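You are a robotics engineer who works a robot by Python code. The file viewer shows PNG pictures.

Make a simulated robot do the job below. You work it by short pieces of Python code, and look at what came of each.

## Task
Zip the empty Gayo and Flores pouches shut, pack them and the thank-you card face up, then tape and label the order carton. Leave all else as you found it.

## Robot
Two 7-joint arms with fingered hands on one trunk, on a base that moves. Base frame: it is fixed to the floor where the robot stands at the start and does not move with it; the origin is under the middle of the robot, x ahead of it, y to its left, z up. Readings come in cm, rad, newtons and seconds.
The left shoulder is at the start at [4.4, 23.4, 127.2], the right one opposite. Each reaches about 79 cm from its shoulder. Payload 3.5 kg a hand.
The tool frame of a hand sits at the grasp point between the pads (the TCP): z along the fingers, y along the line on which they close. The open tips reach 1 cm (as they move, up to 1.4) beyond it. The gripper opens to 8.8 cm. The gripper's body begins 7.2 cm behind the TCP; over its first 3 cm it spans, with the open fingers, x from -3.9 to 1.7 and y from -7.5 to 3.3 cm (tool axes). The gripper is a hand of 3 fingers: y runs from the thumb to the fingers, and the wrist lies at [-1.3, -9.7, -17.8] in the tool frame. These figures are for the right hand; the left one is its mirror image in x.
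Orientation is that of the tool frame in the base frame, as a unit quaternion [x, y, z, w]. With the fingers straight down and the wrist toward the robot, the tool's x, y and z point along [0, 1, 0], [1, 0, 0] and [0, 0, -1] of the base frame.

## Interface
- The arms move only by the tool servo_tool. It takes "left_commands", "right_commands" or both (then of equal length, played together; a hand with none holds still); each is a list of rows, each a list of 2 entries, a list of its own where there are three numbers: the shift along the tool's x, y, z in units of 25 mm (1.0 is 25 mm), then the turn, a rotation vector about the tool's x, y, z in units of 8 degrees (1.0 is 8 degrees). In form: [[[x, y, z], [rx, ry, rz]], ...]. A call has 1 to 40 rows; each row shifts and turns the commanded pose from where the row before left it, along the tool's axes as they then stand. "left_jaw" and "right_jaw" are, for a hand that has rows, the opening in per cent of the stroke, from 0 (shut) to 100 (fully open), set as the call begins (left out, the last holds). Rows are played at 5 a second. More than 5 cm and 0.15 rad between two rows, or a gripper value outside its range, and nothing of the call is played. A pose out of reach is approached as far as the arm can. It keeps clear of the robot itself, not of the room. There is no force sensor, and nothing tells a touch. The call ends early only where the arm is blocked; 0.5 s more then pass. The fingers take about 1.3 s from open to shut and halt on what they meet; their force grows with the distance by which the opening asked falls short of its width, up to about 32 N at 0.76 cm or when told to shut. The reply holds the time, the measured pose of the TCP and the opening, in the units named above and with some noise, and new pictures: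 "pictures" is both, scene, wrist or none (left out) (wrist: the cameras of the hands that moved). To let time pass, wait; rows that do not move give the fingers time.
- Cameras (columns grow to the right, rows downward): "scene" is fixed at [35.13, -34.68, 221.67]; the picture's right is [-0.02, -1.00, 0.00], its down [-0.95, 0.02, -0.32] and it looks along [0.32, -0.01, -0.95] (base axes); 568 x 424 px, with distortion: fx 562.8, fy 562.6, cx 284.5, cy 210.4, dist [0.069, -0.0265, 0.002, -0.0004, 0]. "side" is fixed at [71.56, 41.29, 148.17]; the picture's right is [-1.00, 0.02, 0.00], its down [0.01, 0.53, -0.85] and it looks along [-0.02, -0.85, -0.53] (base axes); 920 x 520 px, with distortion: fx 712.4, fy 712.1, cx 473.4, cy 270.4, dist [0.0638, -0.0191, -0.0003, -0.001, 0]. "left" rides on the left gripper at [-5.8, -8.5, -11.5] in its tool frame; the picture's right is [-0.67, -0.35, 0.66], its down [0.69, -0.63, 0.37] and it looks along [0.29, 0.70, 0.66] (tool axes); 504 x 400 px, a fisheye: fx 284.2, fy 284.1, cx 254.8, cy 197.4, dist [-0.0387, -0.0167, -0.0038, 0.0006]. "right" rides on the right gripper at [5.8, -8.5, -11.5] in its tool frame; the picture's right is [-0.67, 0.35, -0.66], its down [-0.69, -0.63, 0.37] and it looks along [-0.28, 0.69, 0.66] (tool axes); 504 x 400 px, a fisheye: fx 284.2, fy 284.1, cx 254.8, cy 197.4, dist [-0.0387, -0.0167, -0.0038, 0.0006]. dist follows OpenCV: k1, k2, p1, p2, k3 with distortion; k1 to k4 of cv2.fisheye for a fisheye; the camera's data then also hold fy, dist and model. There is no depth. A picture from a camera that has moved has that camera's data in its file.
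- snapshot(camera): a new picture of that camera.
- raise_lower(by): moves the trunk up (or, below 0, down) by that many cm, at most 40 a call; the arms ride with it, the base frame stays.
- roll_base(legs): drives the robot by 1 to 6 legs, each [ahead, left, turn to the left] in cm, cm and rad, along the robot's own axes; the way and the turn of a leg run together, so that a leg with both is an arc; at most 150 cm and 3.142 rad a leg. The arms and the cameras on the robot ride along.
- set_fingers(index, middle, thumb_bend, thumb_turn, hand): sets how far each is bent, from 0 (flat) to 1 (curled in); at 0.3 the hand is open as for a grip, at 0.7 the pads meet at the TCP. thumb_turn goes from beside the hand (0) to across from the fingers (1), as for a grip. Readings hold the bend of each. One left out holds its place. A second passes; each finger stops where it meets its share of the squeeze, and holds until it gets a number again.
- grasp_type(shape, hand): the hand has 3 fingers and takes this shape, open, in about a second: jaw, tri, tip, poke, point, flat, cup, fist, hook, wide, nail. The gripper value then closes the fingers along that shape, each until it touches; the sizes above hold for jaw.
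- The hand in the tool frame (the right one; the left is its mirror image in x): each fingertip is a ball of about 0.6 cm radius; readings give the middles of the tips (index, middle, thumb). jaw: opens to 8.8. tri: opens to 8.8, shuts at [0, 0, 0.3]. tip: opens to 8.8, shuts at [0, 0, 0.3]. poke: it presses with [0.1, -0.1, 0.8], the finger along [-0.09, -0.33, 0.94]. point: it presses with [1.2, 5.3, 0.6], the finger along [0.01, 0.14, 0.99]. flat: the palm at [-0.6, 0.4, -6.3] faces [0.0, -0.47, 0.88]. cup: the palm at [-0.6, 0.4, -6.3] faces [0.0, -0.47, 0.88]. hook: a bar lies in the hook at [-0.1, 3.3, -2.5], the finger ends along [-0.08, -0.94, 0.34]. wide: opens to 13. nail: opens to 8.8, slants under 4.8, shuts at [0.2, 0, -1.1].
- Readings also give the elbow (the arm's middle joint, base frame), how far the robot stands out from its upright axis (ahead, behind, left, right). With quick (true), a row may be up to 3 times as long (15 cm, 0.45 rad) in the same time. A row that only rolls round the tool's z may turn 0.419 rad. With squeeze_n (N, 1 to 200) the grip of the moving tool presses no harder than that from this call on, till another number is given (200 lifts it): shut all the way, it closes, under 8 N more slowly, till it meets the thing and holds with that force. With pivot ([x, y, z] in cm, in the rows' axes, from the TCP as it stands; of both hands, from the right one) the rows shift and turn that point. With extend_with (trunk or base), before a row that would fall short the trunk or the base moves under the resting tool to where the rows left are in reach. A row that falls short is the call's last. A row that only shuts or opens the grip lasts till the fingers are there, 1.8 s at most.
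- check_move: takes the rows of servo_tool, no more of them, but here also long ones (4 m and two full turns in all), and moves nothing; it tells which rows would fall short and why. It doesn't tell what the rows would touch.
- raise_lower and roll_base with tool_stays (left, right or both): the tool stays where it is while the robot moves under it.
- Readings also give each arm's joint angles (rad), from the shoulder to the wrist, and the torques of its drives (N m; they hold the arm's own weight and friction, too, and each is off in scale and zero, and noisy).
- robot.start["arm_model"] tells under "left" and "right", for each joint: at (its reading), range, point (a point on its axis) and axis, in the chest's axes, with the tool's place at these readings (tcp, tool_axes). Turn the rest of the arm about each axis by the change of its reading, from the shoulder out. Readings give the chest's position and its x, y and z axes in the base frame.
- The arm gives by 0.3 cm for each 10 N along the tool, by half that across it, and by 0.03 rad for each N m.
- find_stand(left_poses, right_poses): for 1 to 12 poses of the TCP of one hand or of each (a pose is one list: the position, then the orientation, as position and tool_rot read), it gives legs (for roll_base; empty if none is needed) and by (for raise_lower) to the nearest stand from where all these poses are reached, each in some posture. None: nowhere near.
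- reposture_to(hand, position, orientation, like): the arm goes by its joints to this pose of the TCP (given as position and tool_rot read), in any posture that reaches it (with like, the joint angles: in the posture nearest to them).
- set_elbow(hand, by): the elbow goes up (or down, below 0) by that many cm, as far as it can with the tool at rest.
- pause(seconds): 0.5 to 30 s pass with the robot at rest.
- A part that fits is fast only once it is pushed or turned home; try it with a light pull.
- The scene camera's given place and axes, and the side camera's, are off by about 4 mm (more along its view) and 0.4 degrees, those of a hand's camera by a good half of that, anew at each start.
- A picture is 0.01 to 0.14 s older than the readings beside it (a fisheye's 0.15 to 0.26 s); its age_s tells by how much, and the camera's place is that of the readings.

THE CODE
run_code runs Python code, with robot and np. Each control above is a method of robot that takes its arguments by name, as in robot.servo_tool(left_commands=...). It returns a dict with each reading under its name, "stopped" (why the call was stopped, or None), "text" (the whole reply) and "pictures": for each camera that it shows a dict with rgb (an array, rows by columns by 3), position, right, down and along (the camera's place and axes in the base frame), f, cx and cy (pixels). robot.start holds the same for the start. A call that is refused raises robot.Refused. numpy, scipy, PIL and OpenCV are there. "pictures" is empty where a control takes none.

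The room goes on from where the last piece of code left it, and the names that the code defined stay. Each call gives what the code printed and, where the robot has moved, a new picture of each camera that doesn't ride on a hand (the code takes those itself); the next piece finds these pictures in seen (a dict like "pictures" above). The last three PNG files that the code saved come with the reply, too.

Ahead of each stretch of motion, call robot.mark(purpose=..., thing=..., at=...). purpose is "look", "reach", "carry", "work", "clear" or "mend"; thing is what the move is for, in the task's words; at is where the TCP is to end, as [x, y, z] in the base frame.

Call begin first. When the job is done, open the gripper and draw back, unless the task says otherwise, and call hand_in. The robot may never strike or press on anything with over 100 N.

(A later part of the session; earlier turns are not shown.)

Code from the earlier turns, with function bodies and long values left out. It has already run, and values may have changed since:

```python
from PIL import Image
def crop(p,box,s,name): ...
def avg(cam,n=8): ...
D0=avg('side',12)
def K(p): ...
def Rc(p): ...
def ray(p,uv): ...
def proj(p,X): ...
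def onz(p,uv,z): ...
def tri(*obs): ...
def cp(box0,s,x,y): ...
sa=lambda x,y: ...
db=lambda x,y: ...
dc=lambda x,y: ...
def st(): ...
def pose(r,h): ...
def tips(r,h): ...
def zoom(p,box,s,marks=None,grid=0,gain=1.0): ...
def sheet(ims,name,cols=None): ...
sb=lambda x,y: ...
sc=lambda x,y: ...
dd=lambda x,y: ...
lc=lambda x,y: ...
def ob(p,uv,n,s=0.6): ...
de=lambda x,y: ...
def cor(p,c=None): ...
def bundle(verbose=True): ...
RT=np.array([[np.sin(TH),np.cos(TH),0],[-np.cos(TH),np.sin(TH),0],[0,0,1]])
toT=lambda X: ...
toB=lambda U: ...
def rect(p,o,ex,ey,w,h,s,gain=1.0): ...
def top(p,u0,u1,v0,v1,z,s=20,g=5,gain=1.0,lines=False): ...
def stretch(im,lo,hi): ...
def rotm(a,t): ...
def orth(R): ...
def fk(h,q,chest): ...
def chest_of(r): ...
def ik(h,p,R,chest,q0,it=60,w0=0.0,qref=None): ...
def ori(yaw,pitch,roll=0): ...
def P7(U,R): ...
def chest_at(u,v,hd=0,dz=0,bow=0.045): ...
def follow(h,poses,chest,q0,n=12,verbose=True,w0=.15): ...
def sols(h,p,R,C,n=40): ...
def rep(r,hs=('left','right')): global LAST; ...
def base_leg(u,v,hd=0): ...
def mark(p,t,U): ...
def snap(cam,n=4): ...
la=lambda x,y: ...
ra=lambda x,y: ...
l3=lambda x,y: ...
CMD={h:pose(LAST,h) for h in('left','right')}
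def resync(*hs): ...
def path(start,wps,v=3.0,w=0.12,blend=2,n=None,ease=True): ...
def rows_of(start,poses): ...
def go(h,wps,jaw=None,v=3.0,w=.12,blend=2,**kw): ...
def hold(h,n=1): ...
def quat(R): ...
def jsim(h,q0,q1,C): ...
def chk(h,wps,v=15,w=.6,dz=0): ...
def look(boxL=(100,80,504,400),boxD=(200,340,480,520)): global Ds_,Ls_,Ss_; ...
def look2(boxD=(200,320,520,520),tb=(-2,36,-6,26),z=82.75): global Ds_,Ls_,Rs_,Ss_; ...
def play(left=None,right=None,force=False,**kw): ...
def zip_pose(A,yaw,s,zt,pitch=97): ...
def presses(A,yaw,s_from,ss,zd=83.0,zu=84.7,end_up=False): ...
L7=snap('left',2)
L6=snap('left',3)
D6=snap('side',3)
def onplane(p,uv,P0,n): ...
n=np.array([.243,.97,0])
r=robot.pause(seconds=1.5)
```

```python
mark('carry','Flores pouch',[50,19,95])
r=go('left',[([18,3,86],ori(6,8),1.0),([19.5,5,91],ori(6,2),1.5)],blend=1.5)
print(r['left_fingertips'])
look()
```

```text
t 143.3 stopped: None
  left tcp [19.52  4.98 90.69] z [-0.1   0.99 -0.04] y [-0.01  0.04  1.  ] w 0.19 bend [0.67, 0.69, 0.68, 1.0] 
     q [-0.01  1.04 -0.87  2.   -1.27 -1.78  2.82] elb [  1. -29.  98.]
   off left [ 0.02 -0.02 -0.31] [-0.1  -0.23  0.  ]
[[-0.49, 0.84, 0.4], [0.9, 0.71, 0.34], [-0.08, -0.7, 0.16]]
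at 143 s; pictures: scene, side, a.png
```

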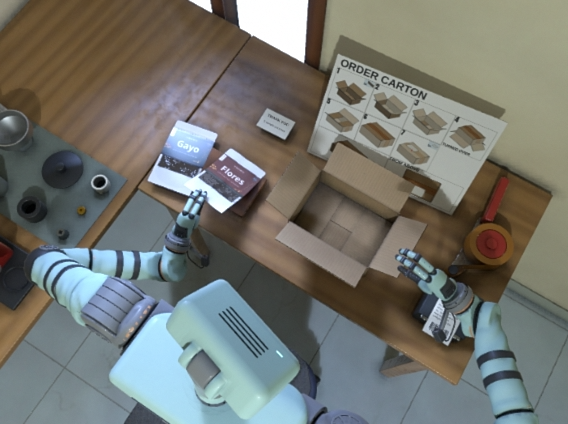

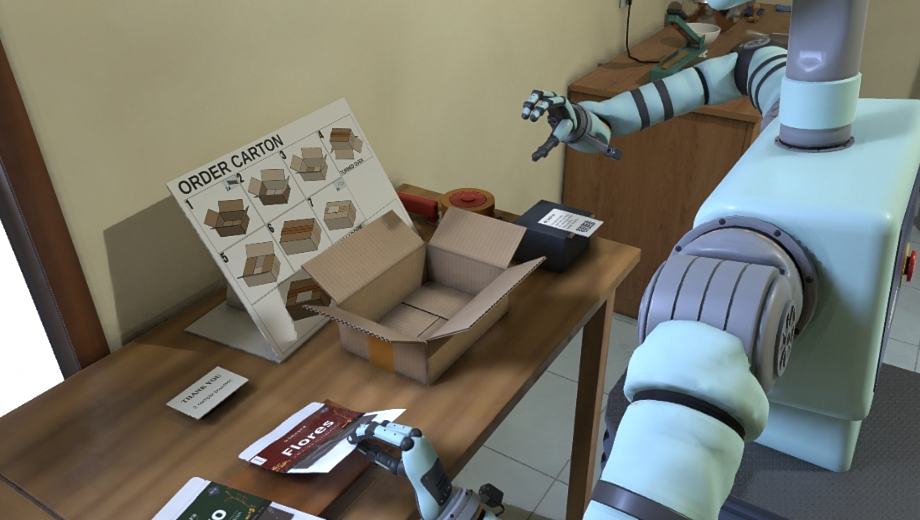

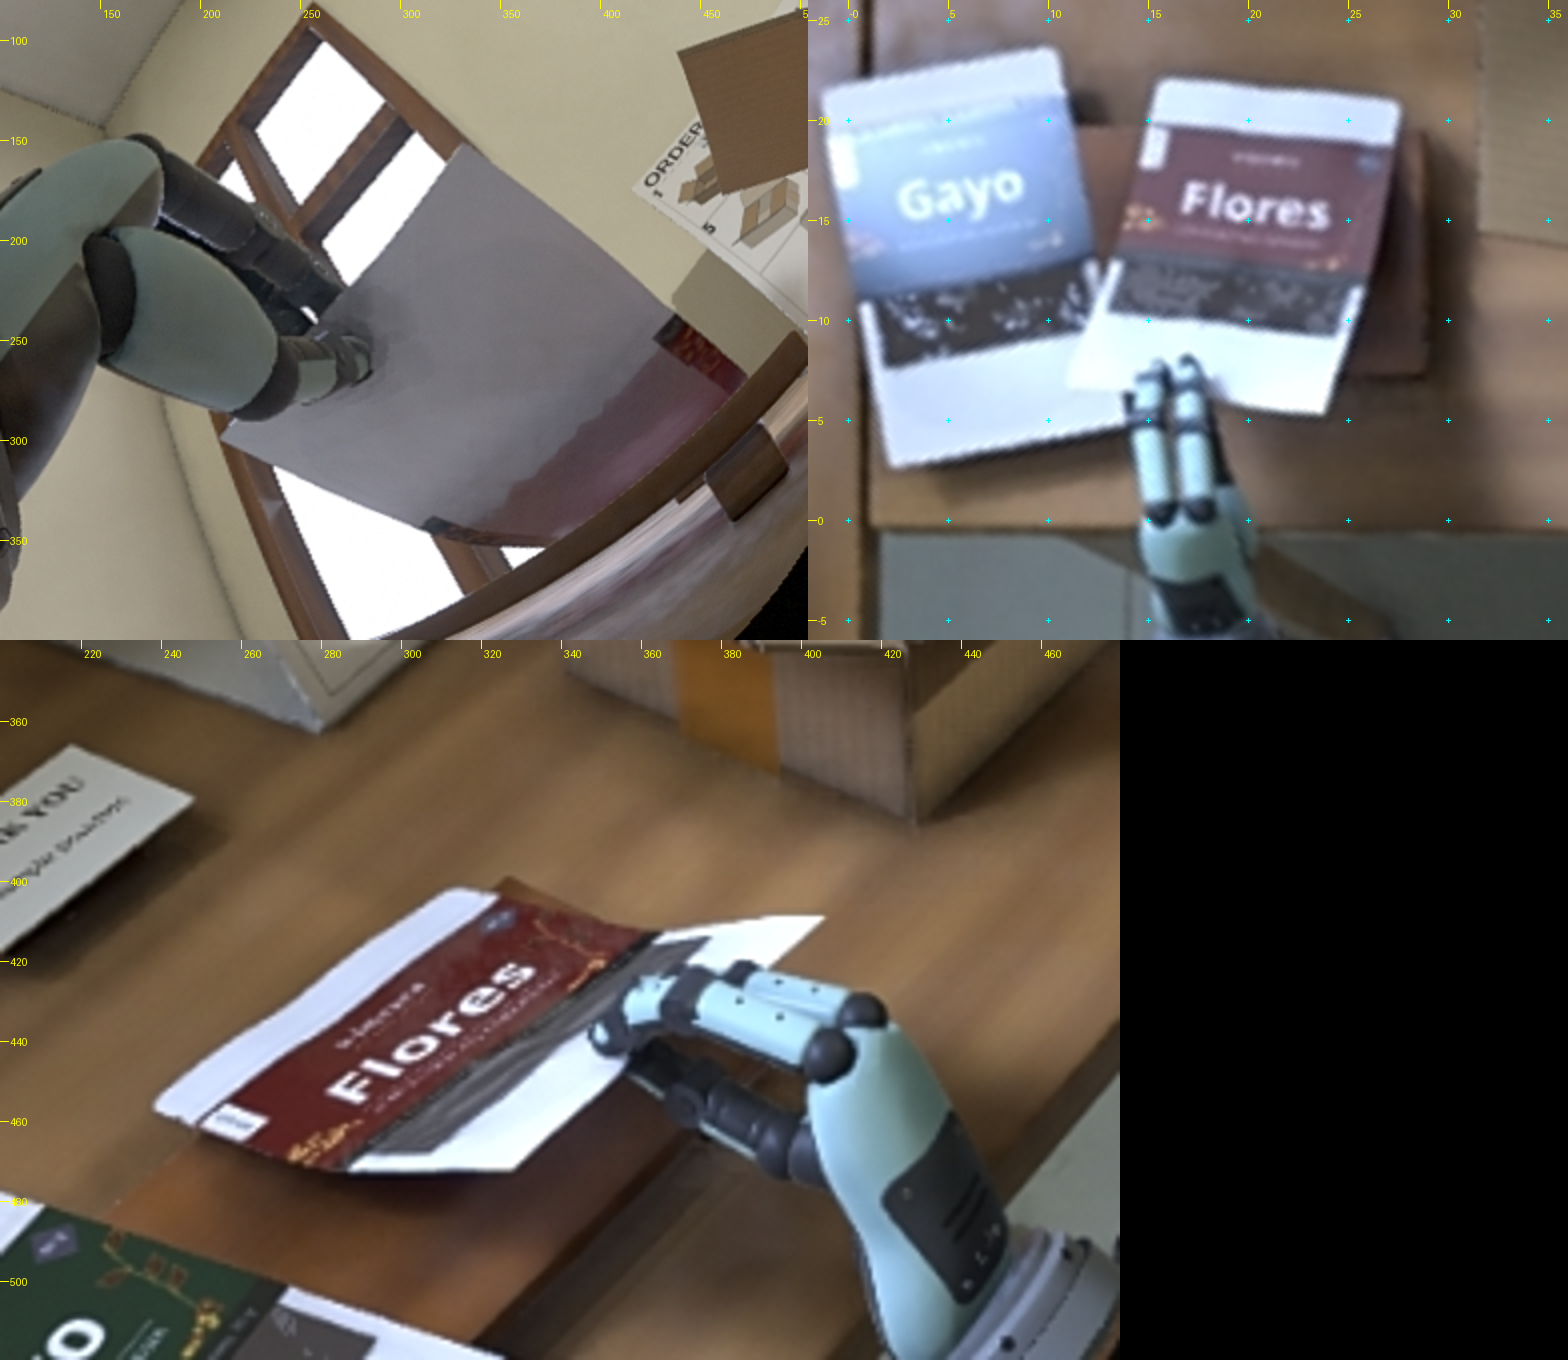

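```python
r=robot.set_fingers(hand='left',index=.705,middle=.705,thumb_bend=.70); LAST=r; print(r['left_fingertips'],r['left_width'])
wl=[([22,10,100],ori(-5,0),1.8),([25,12,109],ori(-25,0),2.2)]
chk('left',wl+[([42,14,112],ori(-70,-15)),([50,19,104],ori(-70,0)),([46,19,94],ori(-70,35))],v=6,w=.25)
r=go('left',wl,w=.1)
print(r['left_fingertips'])
look(boxL=(0,0,504,400),boxD=(200,200,480,480))
```

```text
[[-0.46, 0.72, 0.34], [0.9, 0.53, 0.27], [-0.11, -0.71, 0.19]] 0.03
left wp rows [2, 4, 8, 11, 14] : left hand would fall short: row 5, 6, 7, 8, 9, 10, 11, 12, 13, 14 (row 5: joint 7 at its end (1 is at the shoulder); short by 2.7 cm and 0.14 rad; another posture of the arm reaches the last pose; with extend_with the robot looks for a place from which the rows are in reach)
t 147.6 stopped: None
  left tcp [ 25.1   12.22 108.86] z [ 0.42  0.91 -0.  ] y [-0.  0.  1.] w 0.07 bend [0.66, 0.69, 0.69, 1.0] 
     q [ 0.34  1.5  -0.76  2.27 -1.22 -1.32  3.01] elb [ -3. -21. 111.]
   off left [ 0.1   0.22 -0.14] [-0.28 -0.08 -0.13]
[[-0.49, 0.83, 0.39], [0.89, 0.6, 0.46], [-0.11, -0.71, 0.19]]
at 148 s; pictures: scene, side, a.png
```

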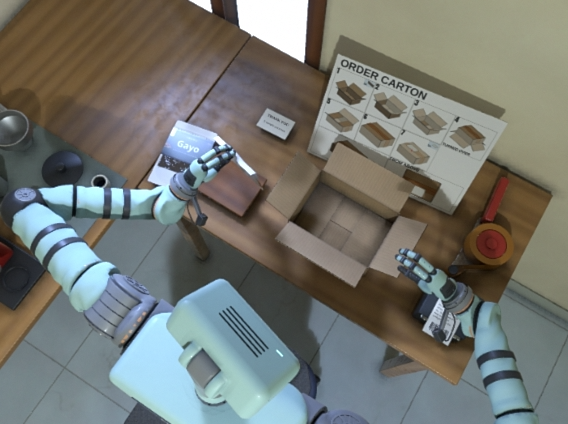

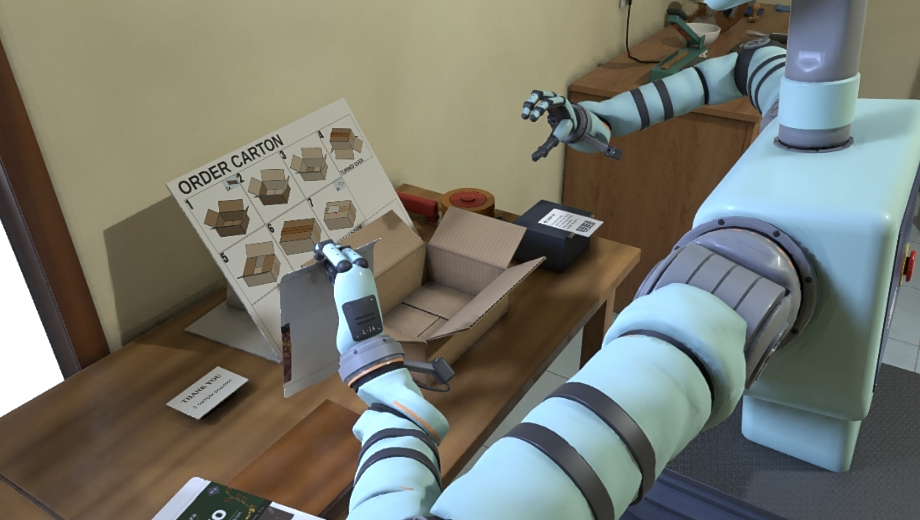

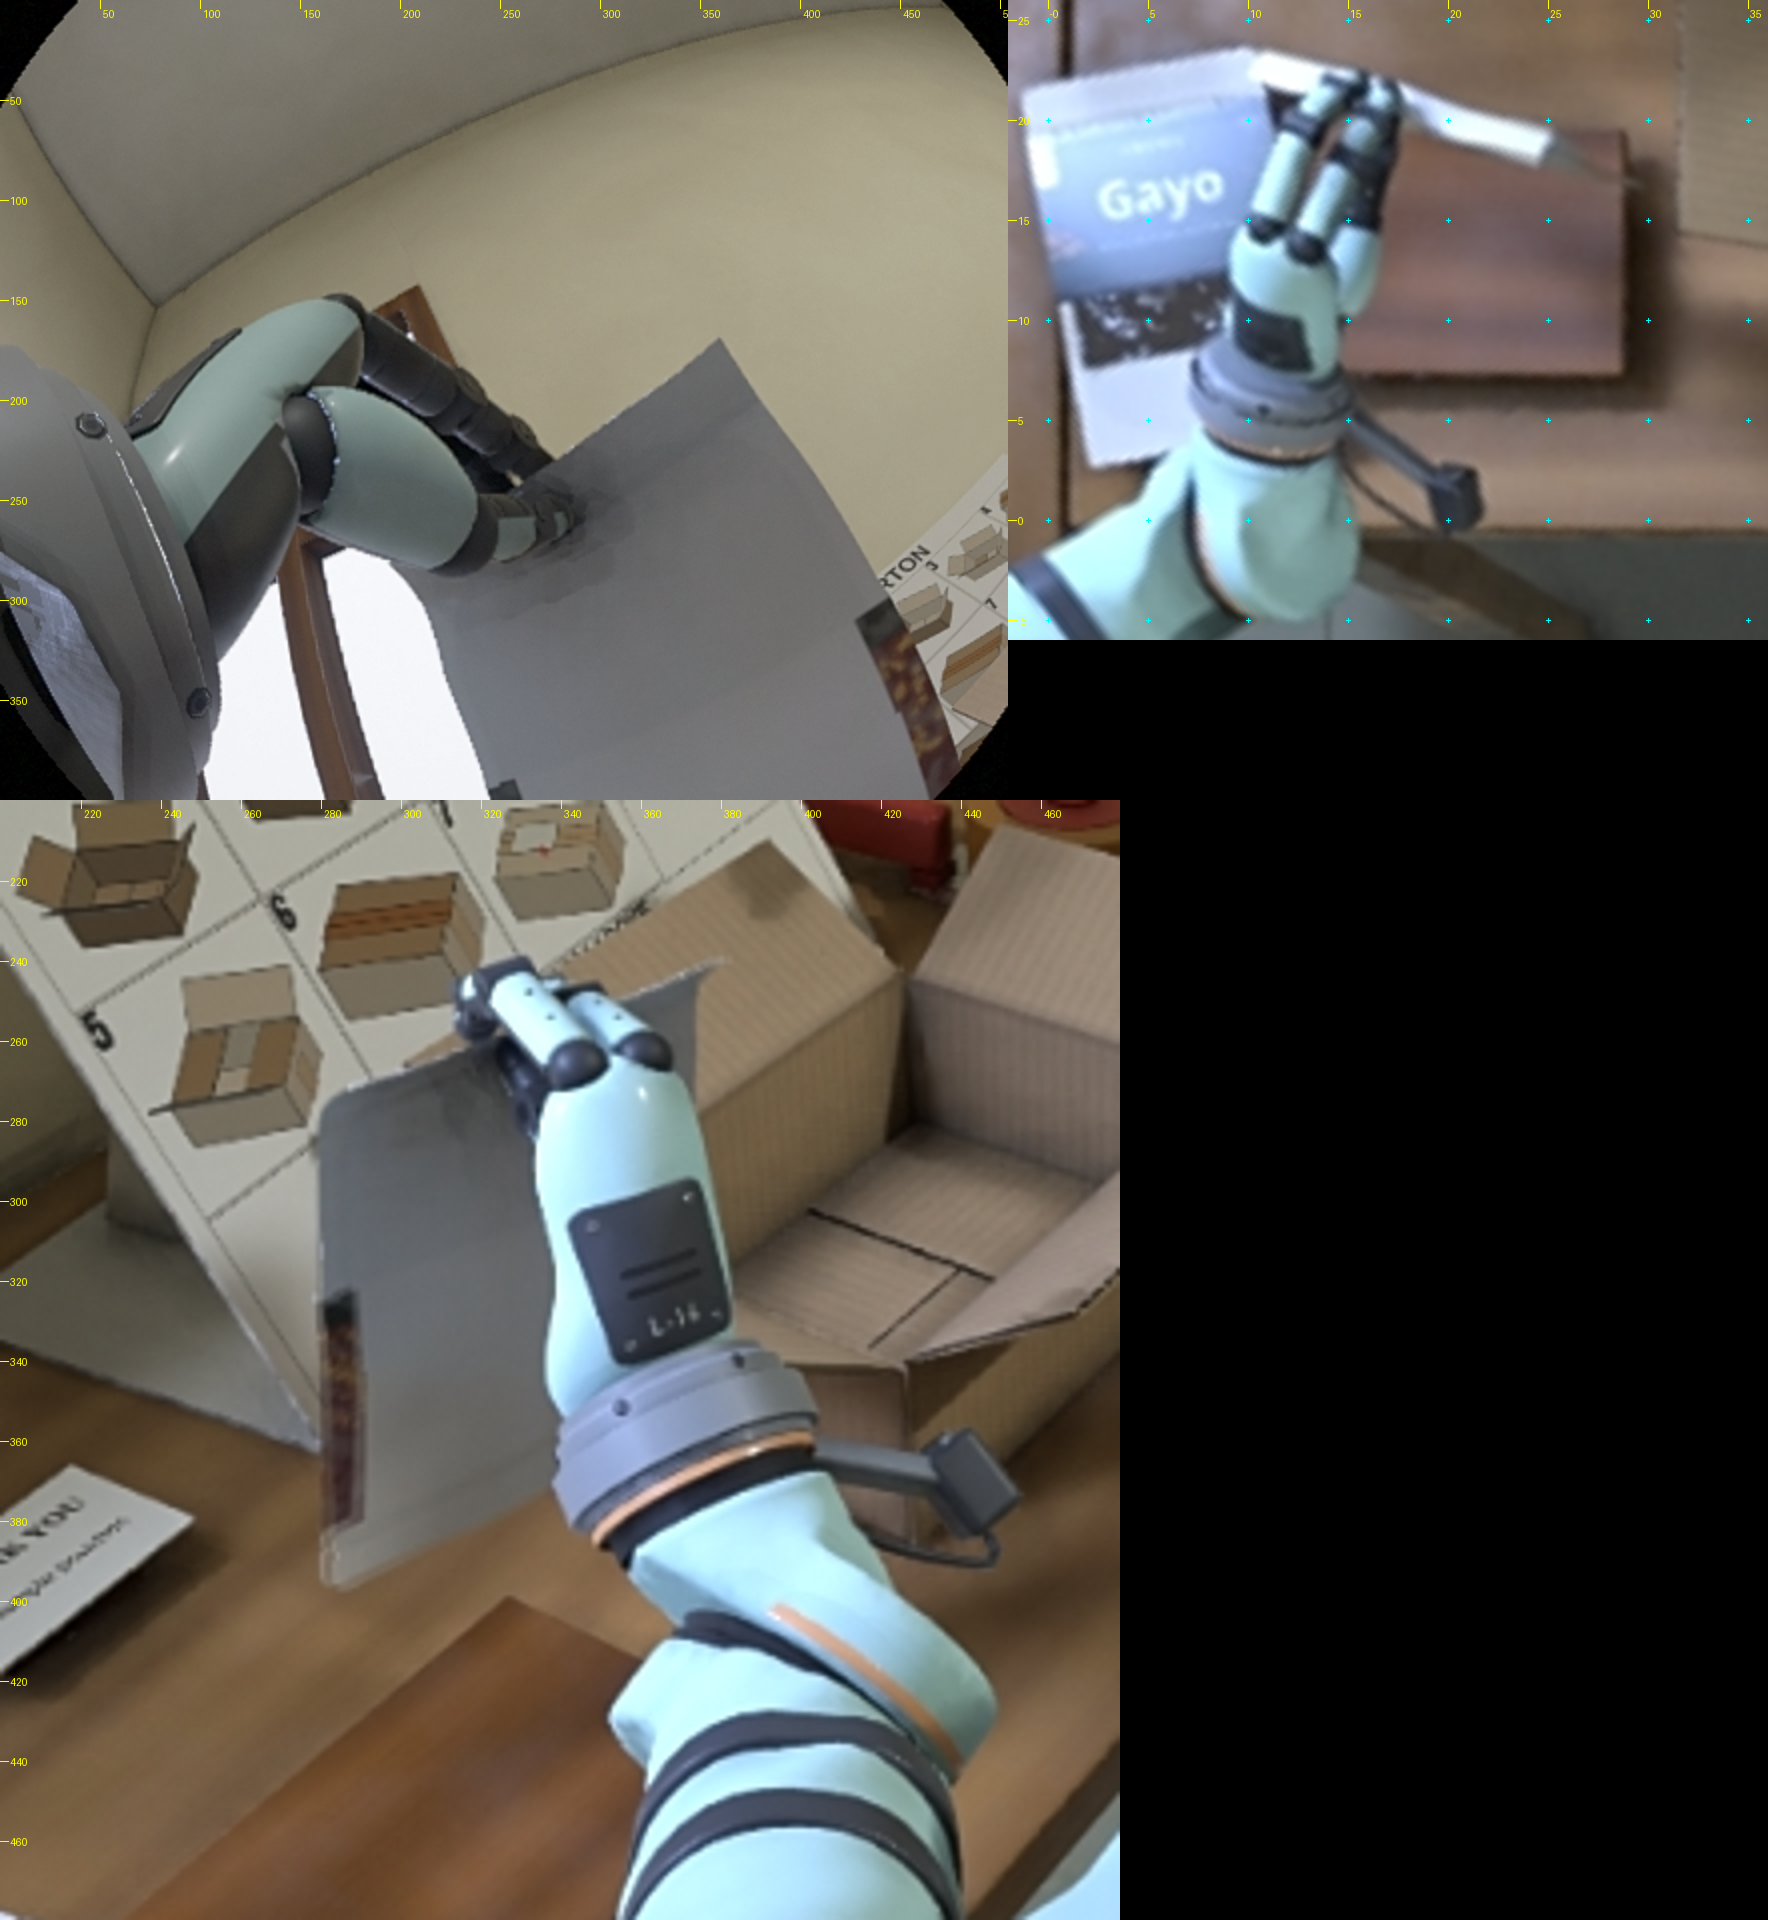

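```python
wl=[([31,14,116],ori(-45,40)),([49,13,131],ori(-88,42))]
chk('left',wl+[([54,19,104],ori(-90,40)),([58,19,98],ori(-90,45)),([45,19,86],ori(-90,85))],v=6,w=.25)
wr=[([59,22,108.5],ori(60,0))]
chk('right',wr,v=6,w=.25)
```

```text
left wp rows [4, 8, 13, 15, 18] : every row is in reach
right wp rows [3] : every row is in reach
at 150 s; pictures: scene, side
```

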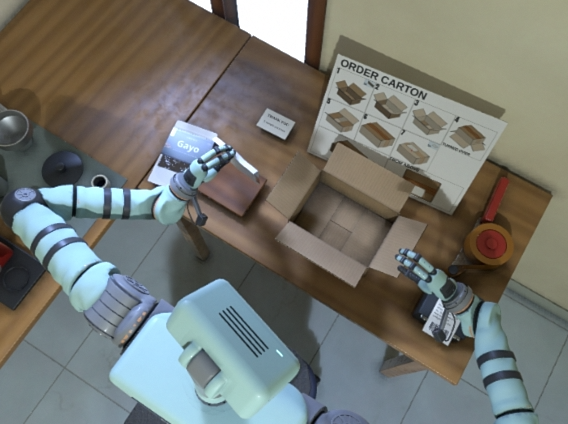

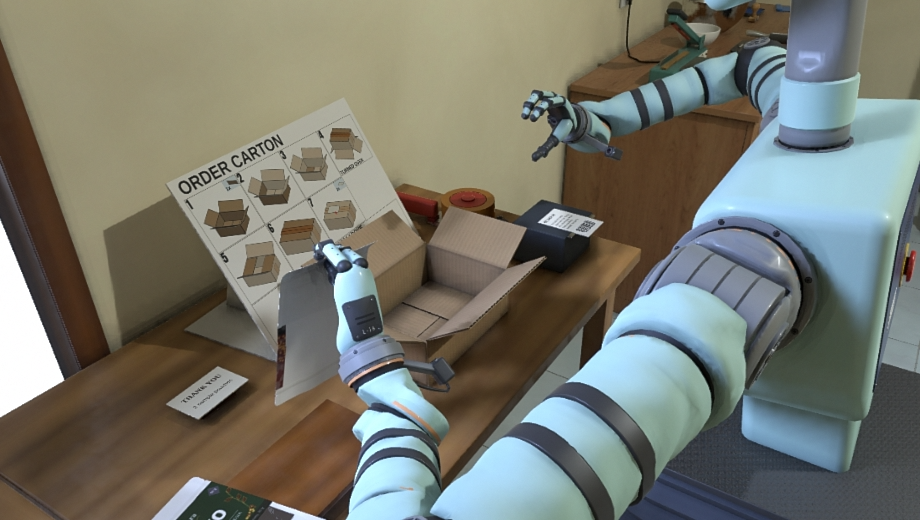

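```python
p,R=pose(LAST,'right'); CMD['right']=(p+[0,0,.13],R)
mark('look','Flores pouch zip',[49,13,131])
pl=path(CMD['left'],[(toB(x[0]),)+x[1:] for x in wl],2.2,.1,3)
pr=path(CMD['right'],[(toB(x[0]),)+x[1:] for x in wr],2.0,.08,2)
r=play(left=pl,right=pr)
print(r['left_fingertips'])
robot.pause(seconds=1.0)
Rs_=snap('right',1);Ls_=snap('left',1)
sheet([zoom(Rs_,(0,0,504,400),2.5,None,50,1.3),zoom(Ls_,(150,150,400,400),2,None,50,1.3)],'a.png')
```

```text
t 155.4 stopped: None
  left tcp [ 48.73  13.11 130.9 ] z [ 0.75  0.03 -0.67] y [0.67 0.03 0.75] w 0.07 bend [0.67, 0.69, 0.69, 1.0] 
     q [ 1.51  0.99 -0.59  1.67 -1.04  0.98  2.35] elb [ 10.  -1. 119.]
  right tcp [ 59.04  21.74 108.75] z [-0.87  0.5   0.  ] y [ 0. -0.  1.] w 5.51 bend [0.45, 0.44, 0.46, 0.99] 
     q [ 0.94  0.97 -1.    1.68 -1.93 -0.94 -2.61] elb [ 94.  -7. 104.]
   off left [-0.27  0.11 -0.1 ] [-0.24 -0.21  0.27]
   off right [ 0.04 -0.26  0.25] [0.24 0.01 0.03]
[[-0.49, 0.83, 0.39], [0.93, 0.62, 0.31], [-0.11, -0.71, 0.19]]
at 156 s; pictures: scene, side, a.png
```

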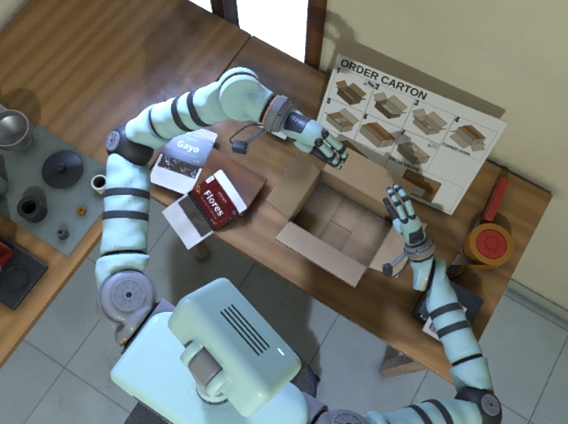

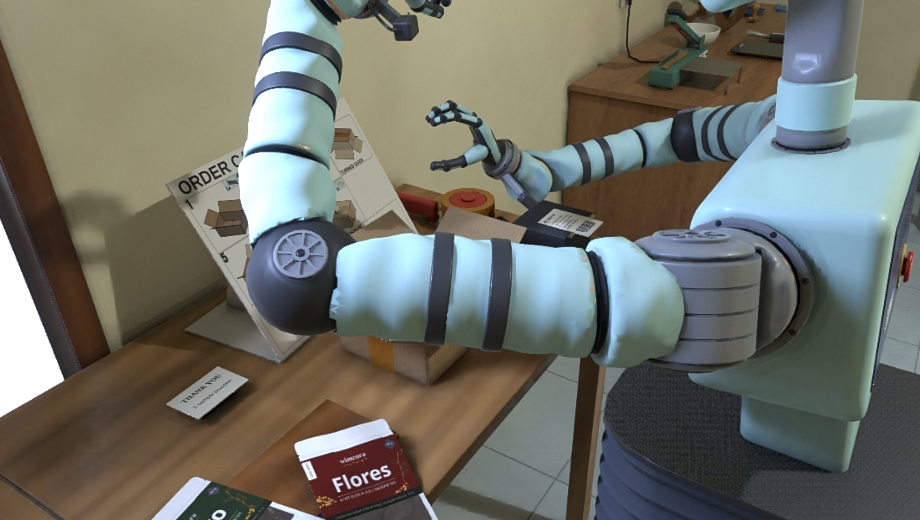

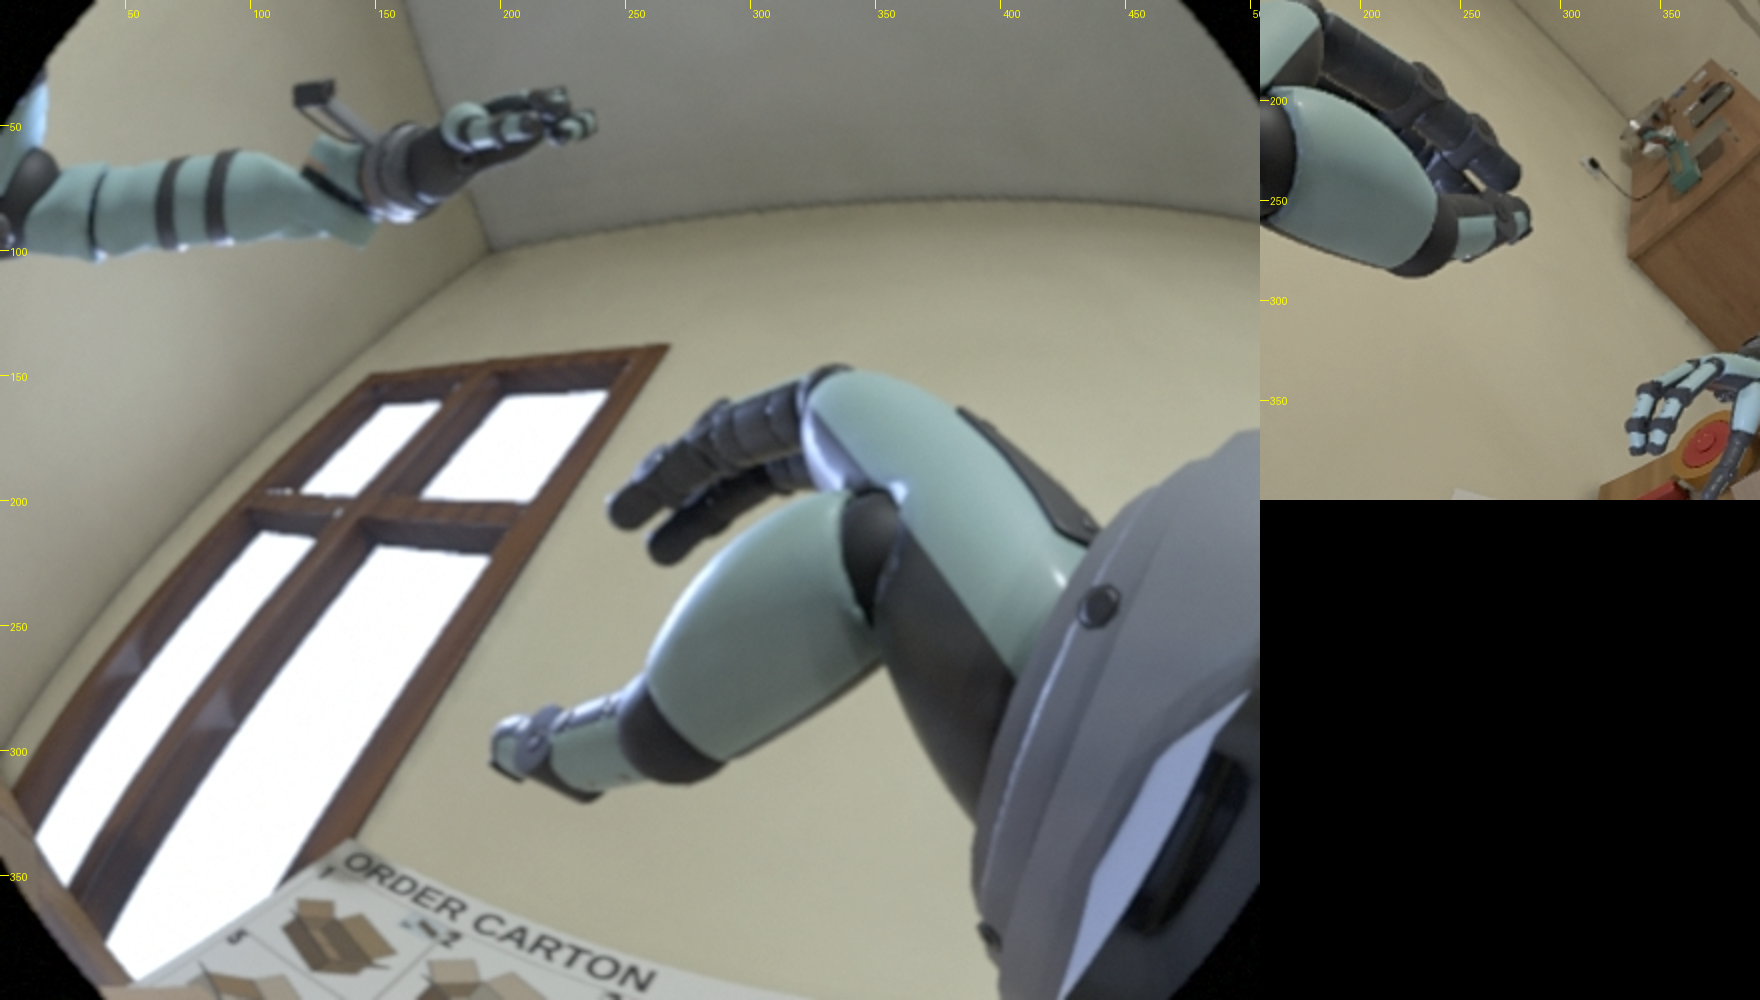

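```python
S7=snap('scene',6);D7=snap('side',8)
sheet([top(S7,-4,36,-12,26,82.8,20),top(D7,-4,36,-12,26,82.8,20),zoom(D7,(280,400,450,520),7,None,20)],'a.png',2)
def edge_profile(p,P0,P1,z,hw=0.6,s=40,ch=1):
    P0=np.array([*P0,z]);P1=np.array([*P1,z]); d=P1-P0; L=np.linalg.norm(d); d/=L; n=np.array([-d[1],d[0],0])
    a=np.array(rect(p,toB(P0-n*hw),RT@d,RT@n,L,2*hw,s)).astype(float)[...,ch]
    out=[]
    for k in range(int(L/.75)):
        c=a[:,int(k*.75*s):int((k+1)*.75*s)].mean(1); g=np.abs(np.gradient(c)); i=g.argmax(); w=np.clip(g-g.max()*.3,0,None); w[np.abs(np.arange(len(g))-i)>12]=0
        out.append((w@np.arange(len(g))/w.sum()+.5)/s-hw)
    out=np.array(out); x=np.arange(len(out)); return (out-np.interp(x,[0,len(x)-1],[out[0],out[-1]]))
print('Flores start top edge',edge_profile(D0,(16.6,23.2),(27.3,22.95),82.8))
print('Flores start sticker top',edge_profile(D0,(17.3,20.55),(27.8,20.35),82.8))
print('Flores start sticker bottom',edge_profile(D0,(16.6,8.9),(26.9,8.7),82.8))
print('Flores pressed top edge',edge_profile(D6,(16.2,19.95),(26.8,17.4),82.8))
print('Flores pressed sticker',edge_profile(D6,(16.2,17.35),(26.8,14.8),82.8))
```

```text
Flores start top edge [0.   0.01 0.02 0.03 0.04 0.04 0.05 0.05 0.04 0.05 0.03 0.03 0.02 0.  ]
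Flores start sticker top [ 0.    0.01  0.03  0.02 -0.01 -0.01 -0.01  0.01  0.01  0.03  0.04  0.05  0.03  0.  ]
Flores start sticker bottom [ 0.    0.02  0.01 -0.02 -0.    0.01 -0.01 -0.    0.01  0.    0.   -0.01  0.  ]
Flores pressed top edge [ 0.    0.07  0.1   0.09  0.04  0.   -0.02  0.04  0.1   0.13  0.14  0.13  0.04  0.  ]
Flores pressed sticker [ 0.    0.05  0.07  0.07 -0.04 -0.04 -0.    0.04  0.09  0.12  0.12  0.1   0.07  0.  ]
at 156 s; pictures: a.png
```

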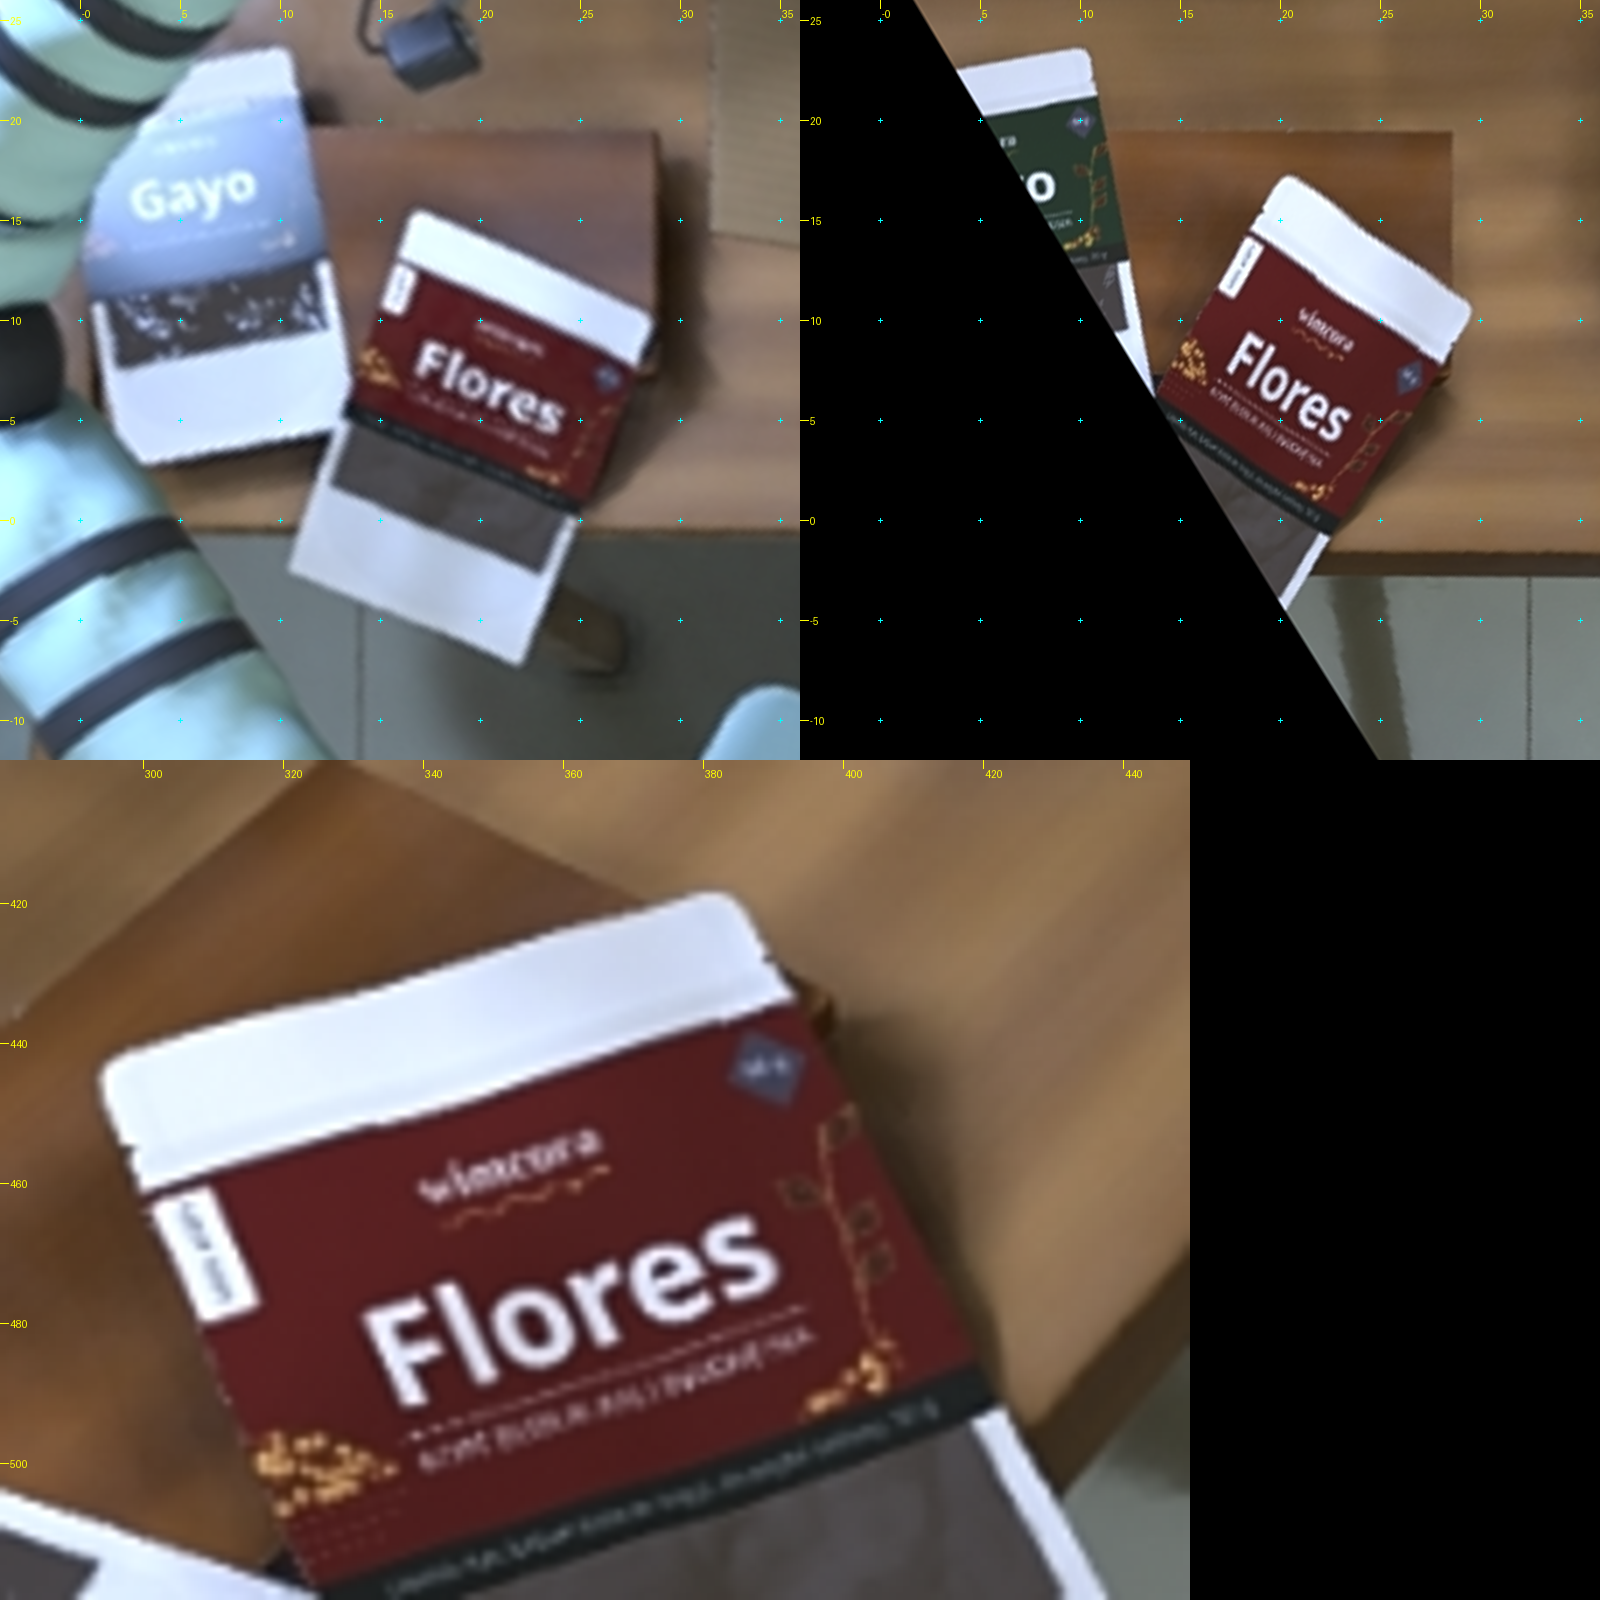

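```python
def strip(p,P0,P1,z,hw=2.0,s=60):
    P0=np.array([*P0,z]);P1=np.array([*P1,z]); d=P1-P0; L=np.linalg.norm(d); d/=L; n=np.array([-d[1],d[0],0])
    return rect(p,toB(P0+n*3.2-d),RT@d,-RT@n,L+2,4.2,s)
ims=[strip(D0,(15.9,20.55),(27.9,20.35),82.8),strip(D6,(15.1,17.6),(27.0,14.8),82.8),strip(L7,(15.4,18.4),(27.7,16.7),82.85)]
out=[]
for im in ims:
    a=np.array(im).astype(float); m=np.median(a[70:150,150:-150].reshape(-1,3),0); out.append(Image.fromarray(np.clip((a/m-1)*900+128,0,255).astype(np.uint8)))
sheet([x for pr in zip(ims,out) for x in pr],'a.png',2)
sheet([zoom(Ds_,(270,300,350,405),10,None,20,1.3)],'b.png')
```

```text
at 156 s; pictures: a.png, b.png
```

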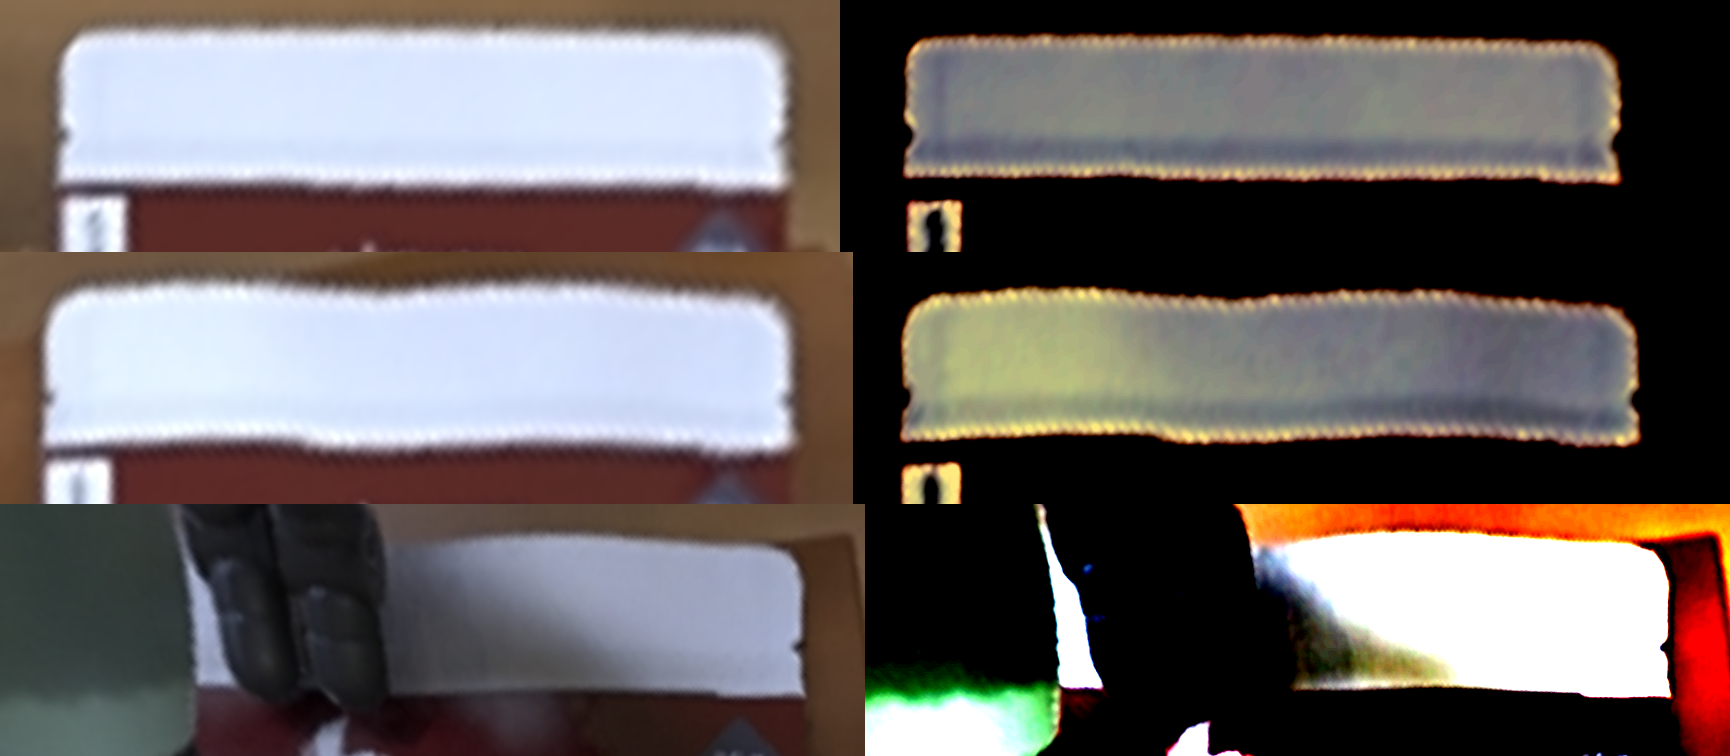

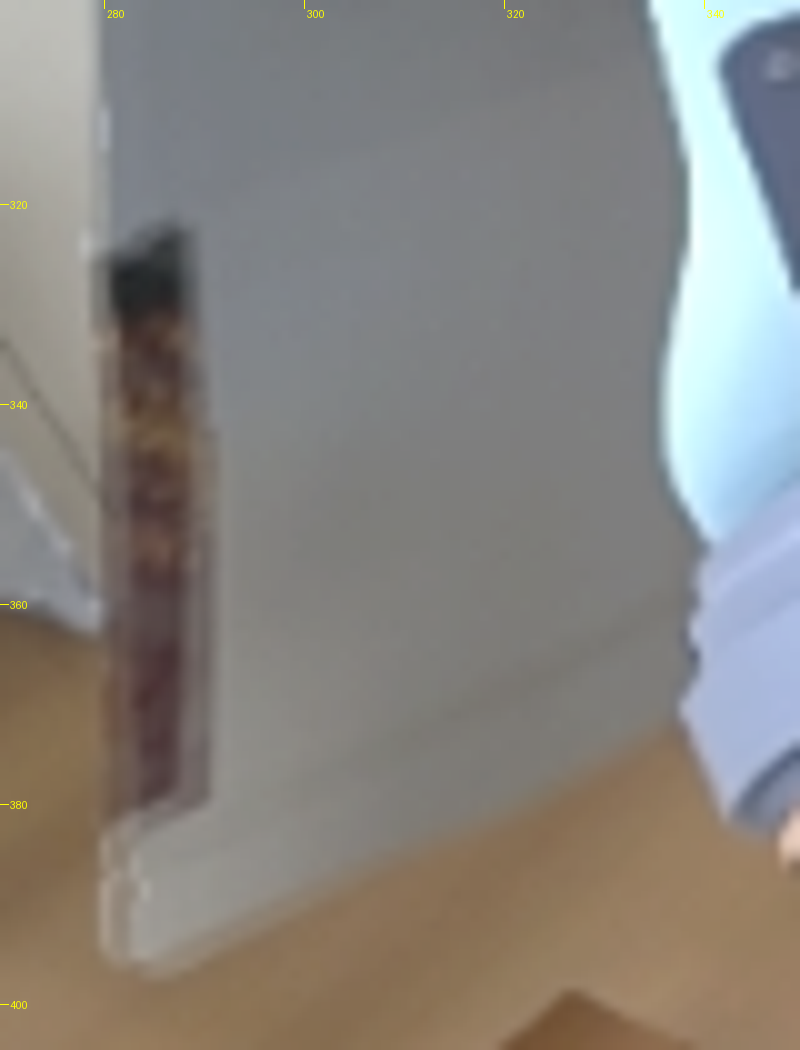

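```python
wl=[([34,12,112],ori(-55,60)),([21,10,94],ori(-15,88)),([20.3,9.8,86.8],ori(-10,90),1.8),([20.3,9.8,83.8],ori(-10,90),.7),([23.8,16.9,83.8],ori(-10,90),1.0),([23.8,16.9,86],ori(-10,90),1.0)]
chk('left',wl+[([22.8,11.5,86],ori(15,90)),([22.8,11.5,83.8],ori(15,90)),([22.8,11.5,83.8],ori(-60,90)),([22.8,11.5,83.8],ori(-135,90))],v=8,w=.3)
```

```text
left wp rows [4, 7, 8, 9, 10, 11, 13, 14, 19, 24] : left hand would fall short: row 8, 9, 10, 11, 12, 13, 14, 15, 16 (row 8: joint 5, 7 at its end (1 is at the shoulder); short by 2.3 cm and 0.035 rad; another posture of the arm reaches the last pose; with extend_with the robot looks for a place from which the rows are in reach)
at 156 s; pictures: scene, side
```

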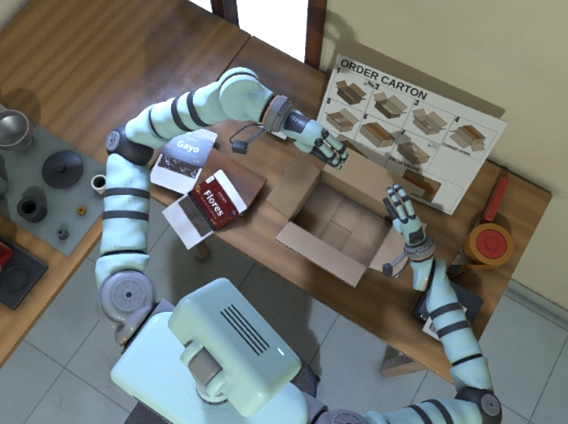

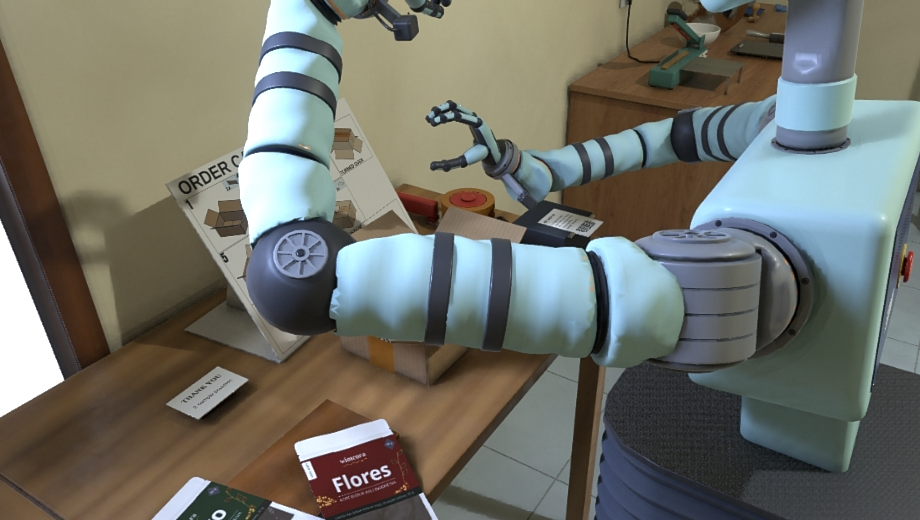

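```python
def ok(h,wps,v=6,w=.25):
    ps=[]; s=CMD[h]; idx=[]
    for x in wps:
        t=(toB(x[0]),x[1]); ps+=path(s,[t],v,w,0,ease=False); s=t; idx.append(len(ps))
    if len(ps)>40: return ok(h,wps,v*1.3,w*1.3)
    t=robot.check_move(**{h+'_commands':rows_of(CMD[h],ps)})['text'].split('\n')[0]
    return ('every row' in t),idx,t
tail=[([20.3,9.8,86.8],ori(-10,90),1.8),([20.3,9.8,83.8],ori(-10,90),.7),([23.8,16.9,83.8],ori(-10,90),1.0),([23.8,16.9,86],ori(-10,90),1.0),([22.8,11.5,86],ori(15,90)),([22.8,11.5,83.8],ori(15,90)),([22.8,11.5,83.8],ori(-60,90)),([22.8,11.5,83.8],ori(-135,90))]
for mid in [[([31,14,112],ori(-45,40)),([22,10,96],ori(-25,70))],[([30,12,108],ori(-75,60)),([22,10,95],ori(-45,80))],[([30,12,108],ori(-50,30)),([22,10,96],ori(-25,45))],[([30,12,108],ori(-80,70)),([21,10,93],ori(-70,90))]]:
    a=ok('left',mid+tail); print(a[0],a[1],a[2][:200])
```

```text
True [5, 9, 11, 12, 14, 15, 17, 18, 24, 30] every row is in reach
False [5, 8, 11, 12, 14, 15, 17, 18, 24, 30] left hand would fall short: row 11, 12, 13, 14, 15, 16, 17, 18, 19, 20 (row 11: joint 5, 7 at its end (1 is at the shoulder); short by 0.7 cm and 0.052 rad; another posture of the arm reaches the last
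True [5, 8, 12, 13, 15, 16, 18, 19, 25, 31] every row is in reach
False [5, 8, 13, 14, 16, 17, 19, 20, 26, 32] left hand would fall short: row 13, 14, 15, 16, 17, 18, 19, 20, 21, 22 (row 13: joint 5, 7 at its end (1 is at the shoulder); short by 0.3 cm and 0.052 rad; another posture of the arm reaches the last
at 156 s; pictures: scene, side
```

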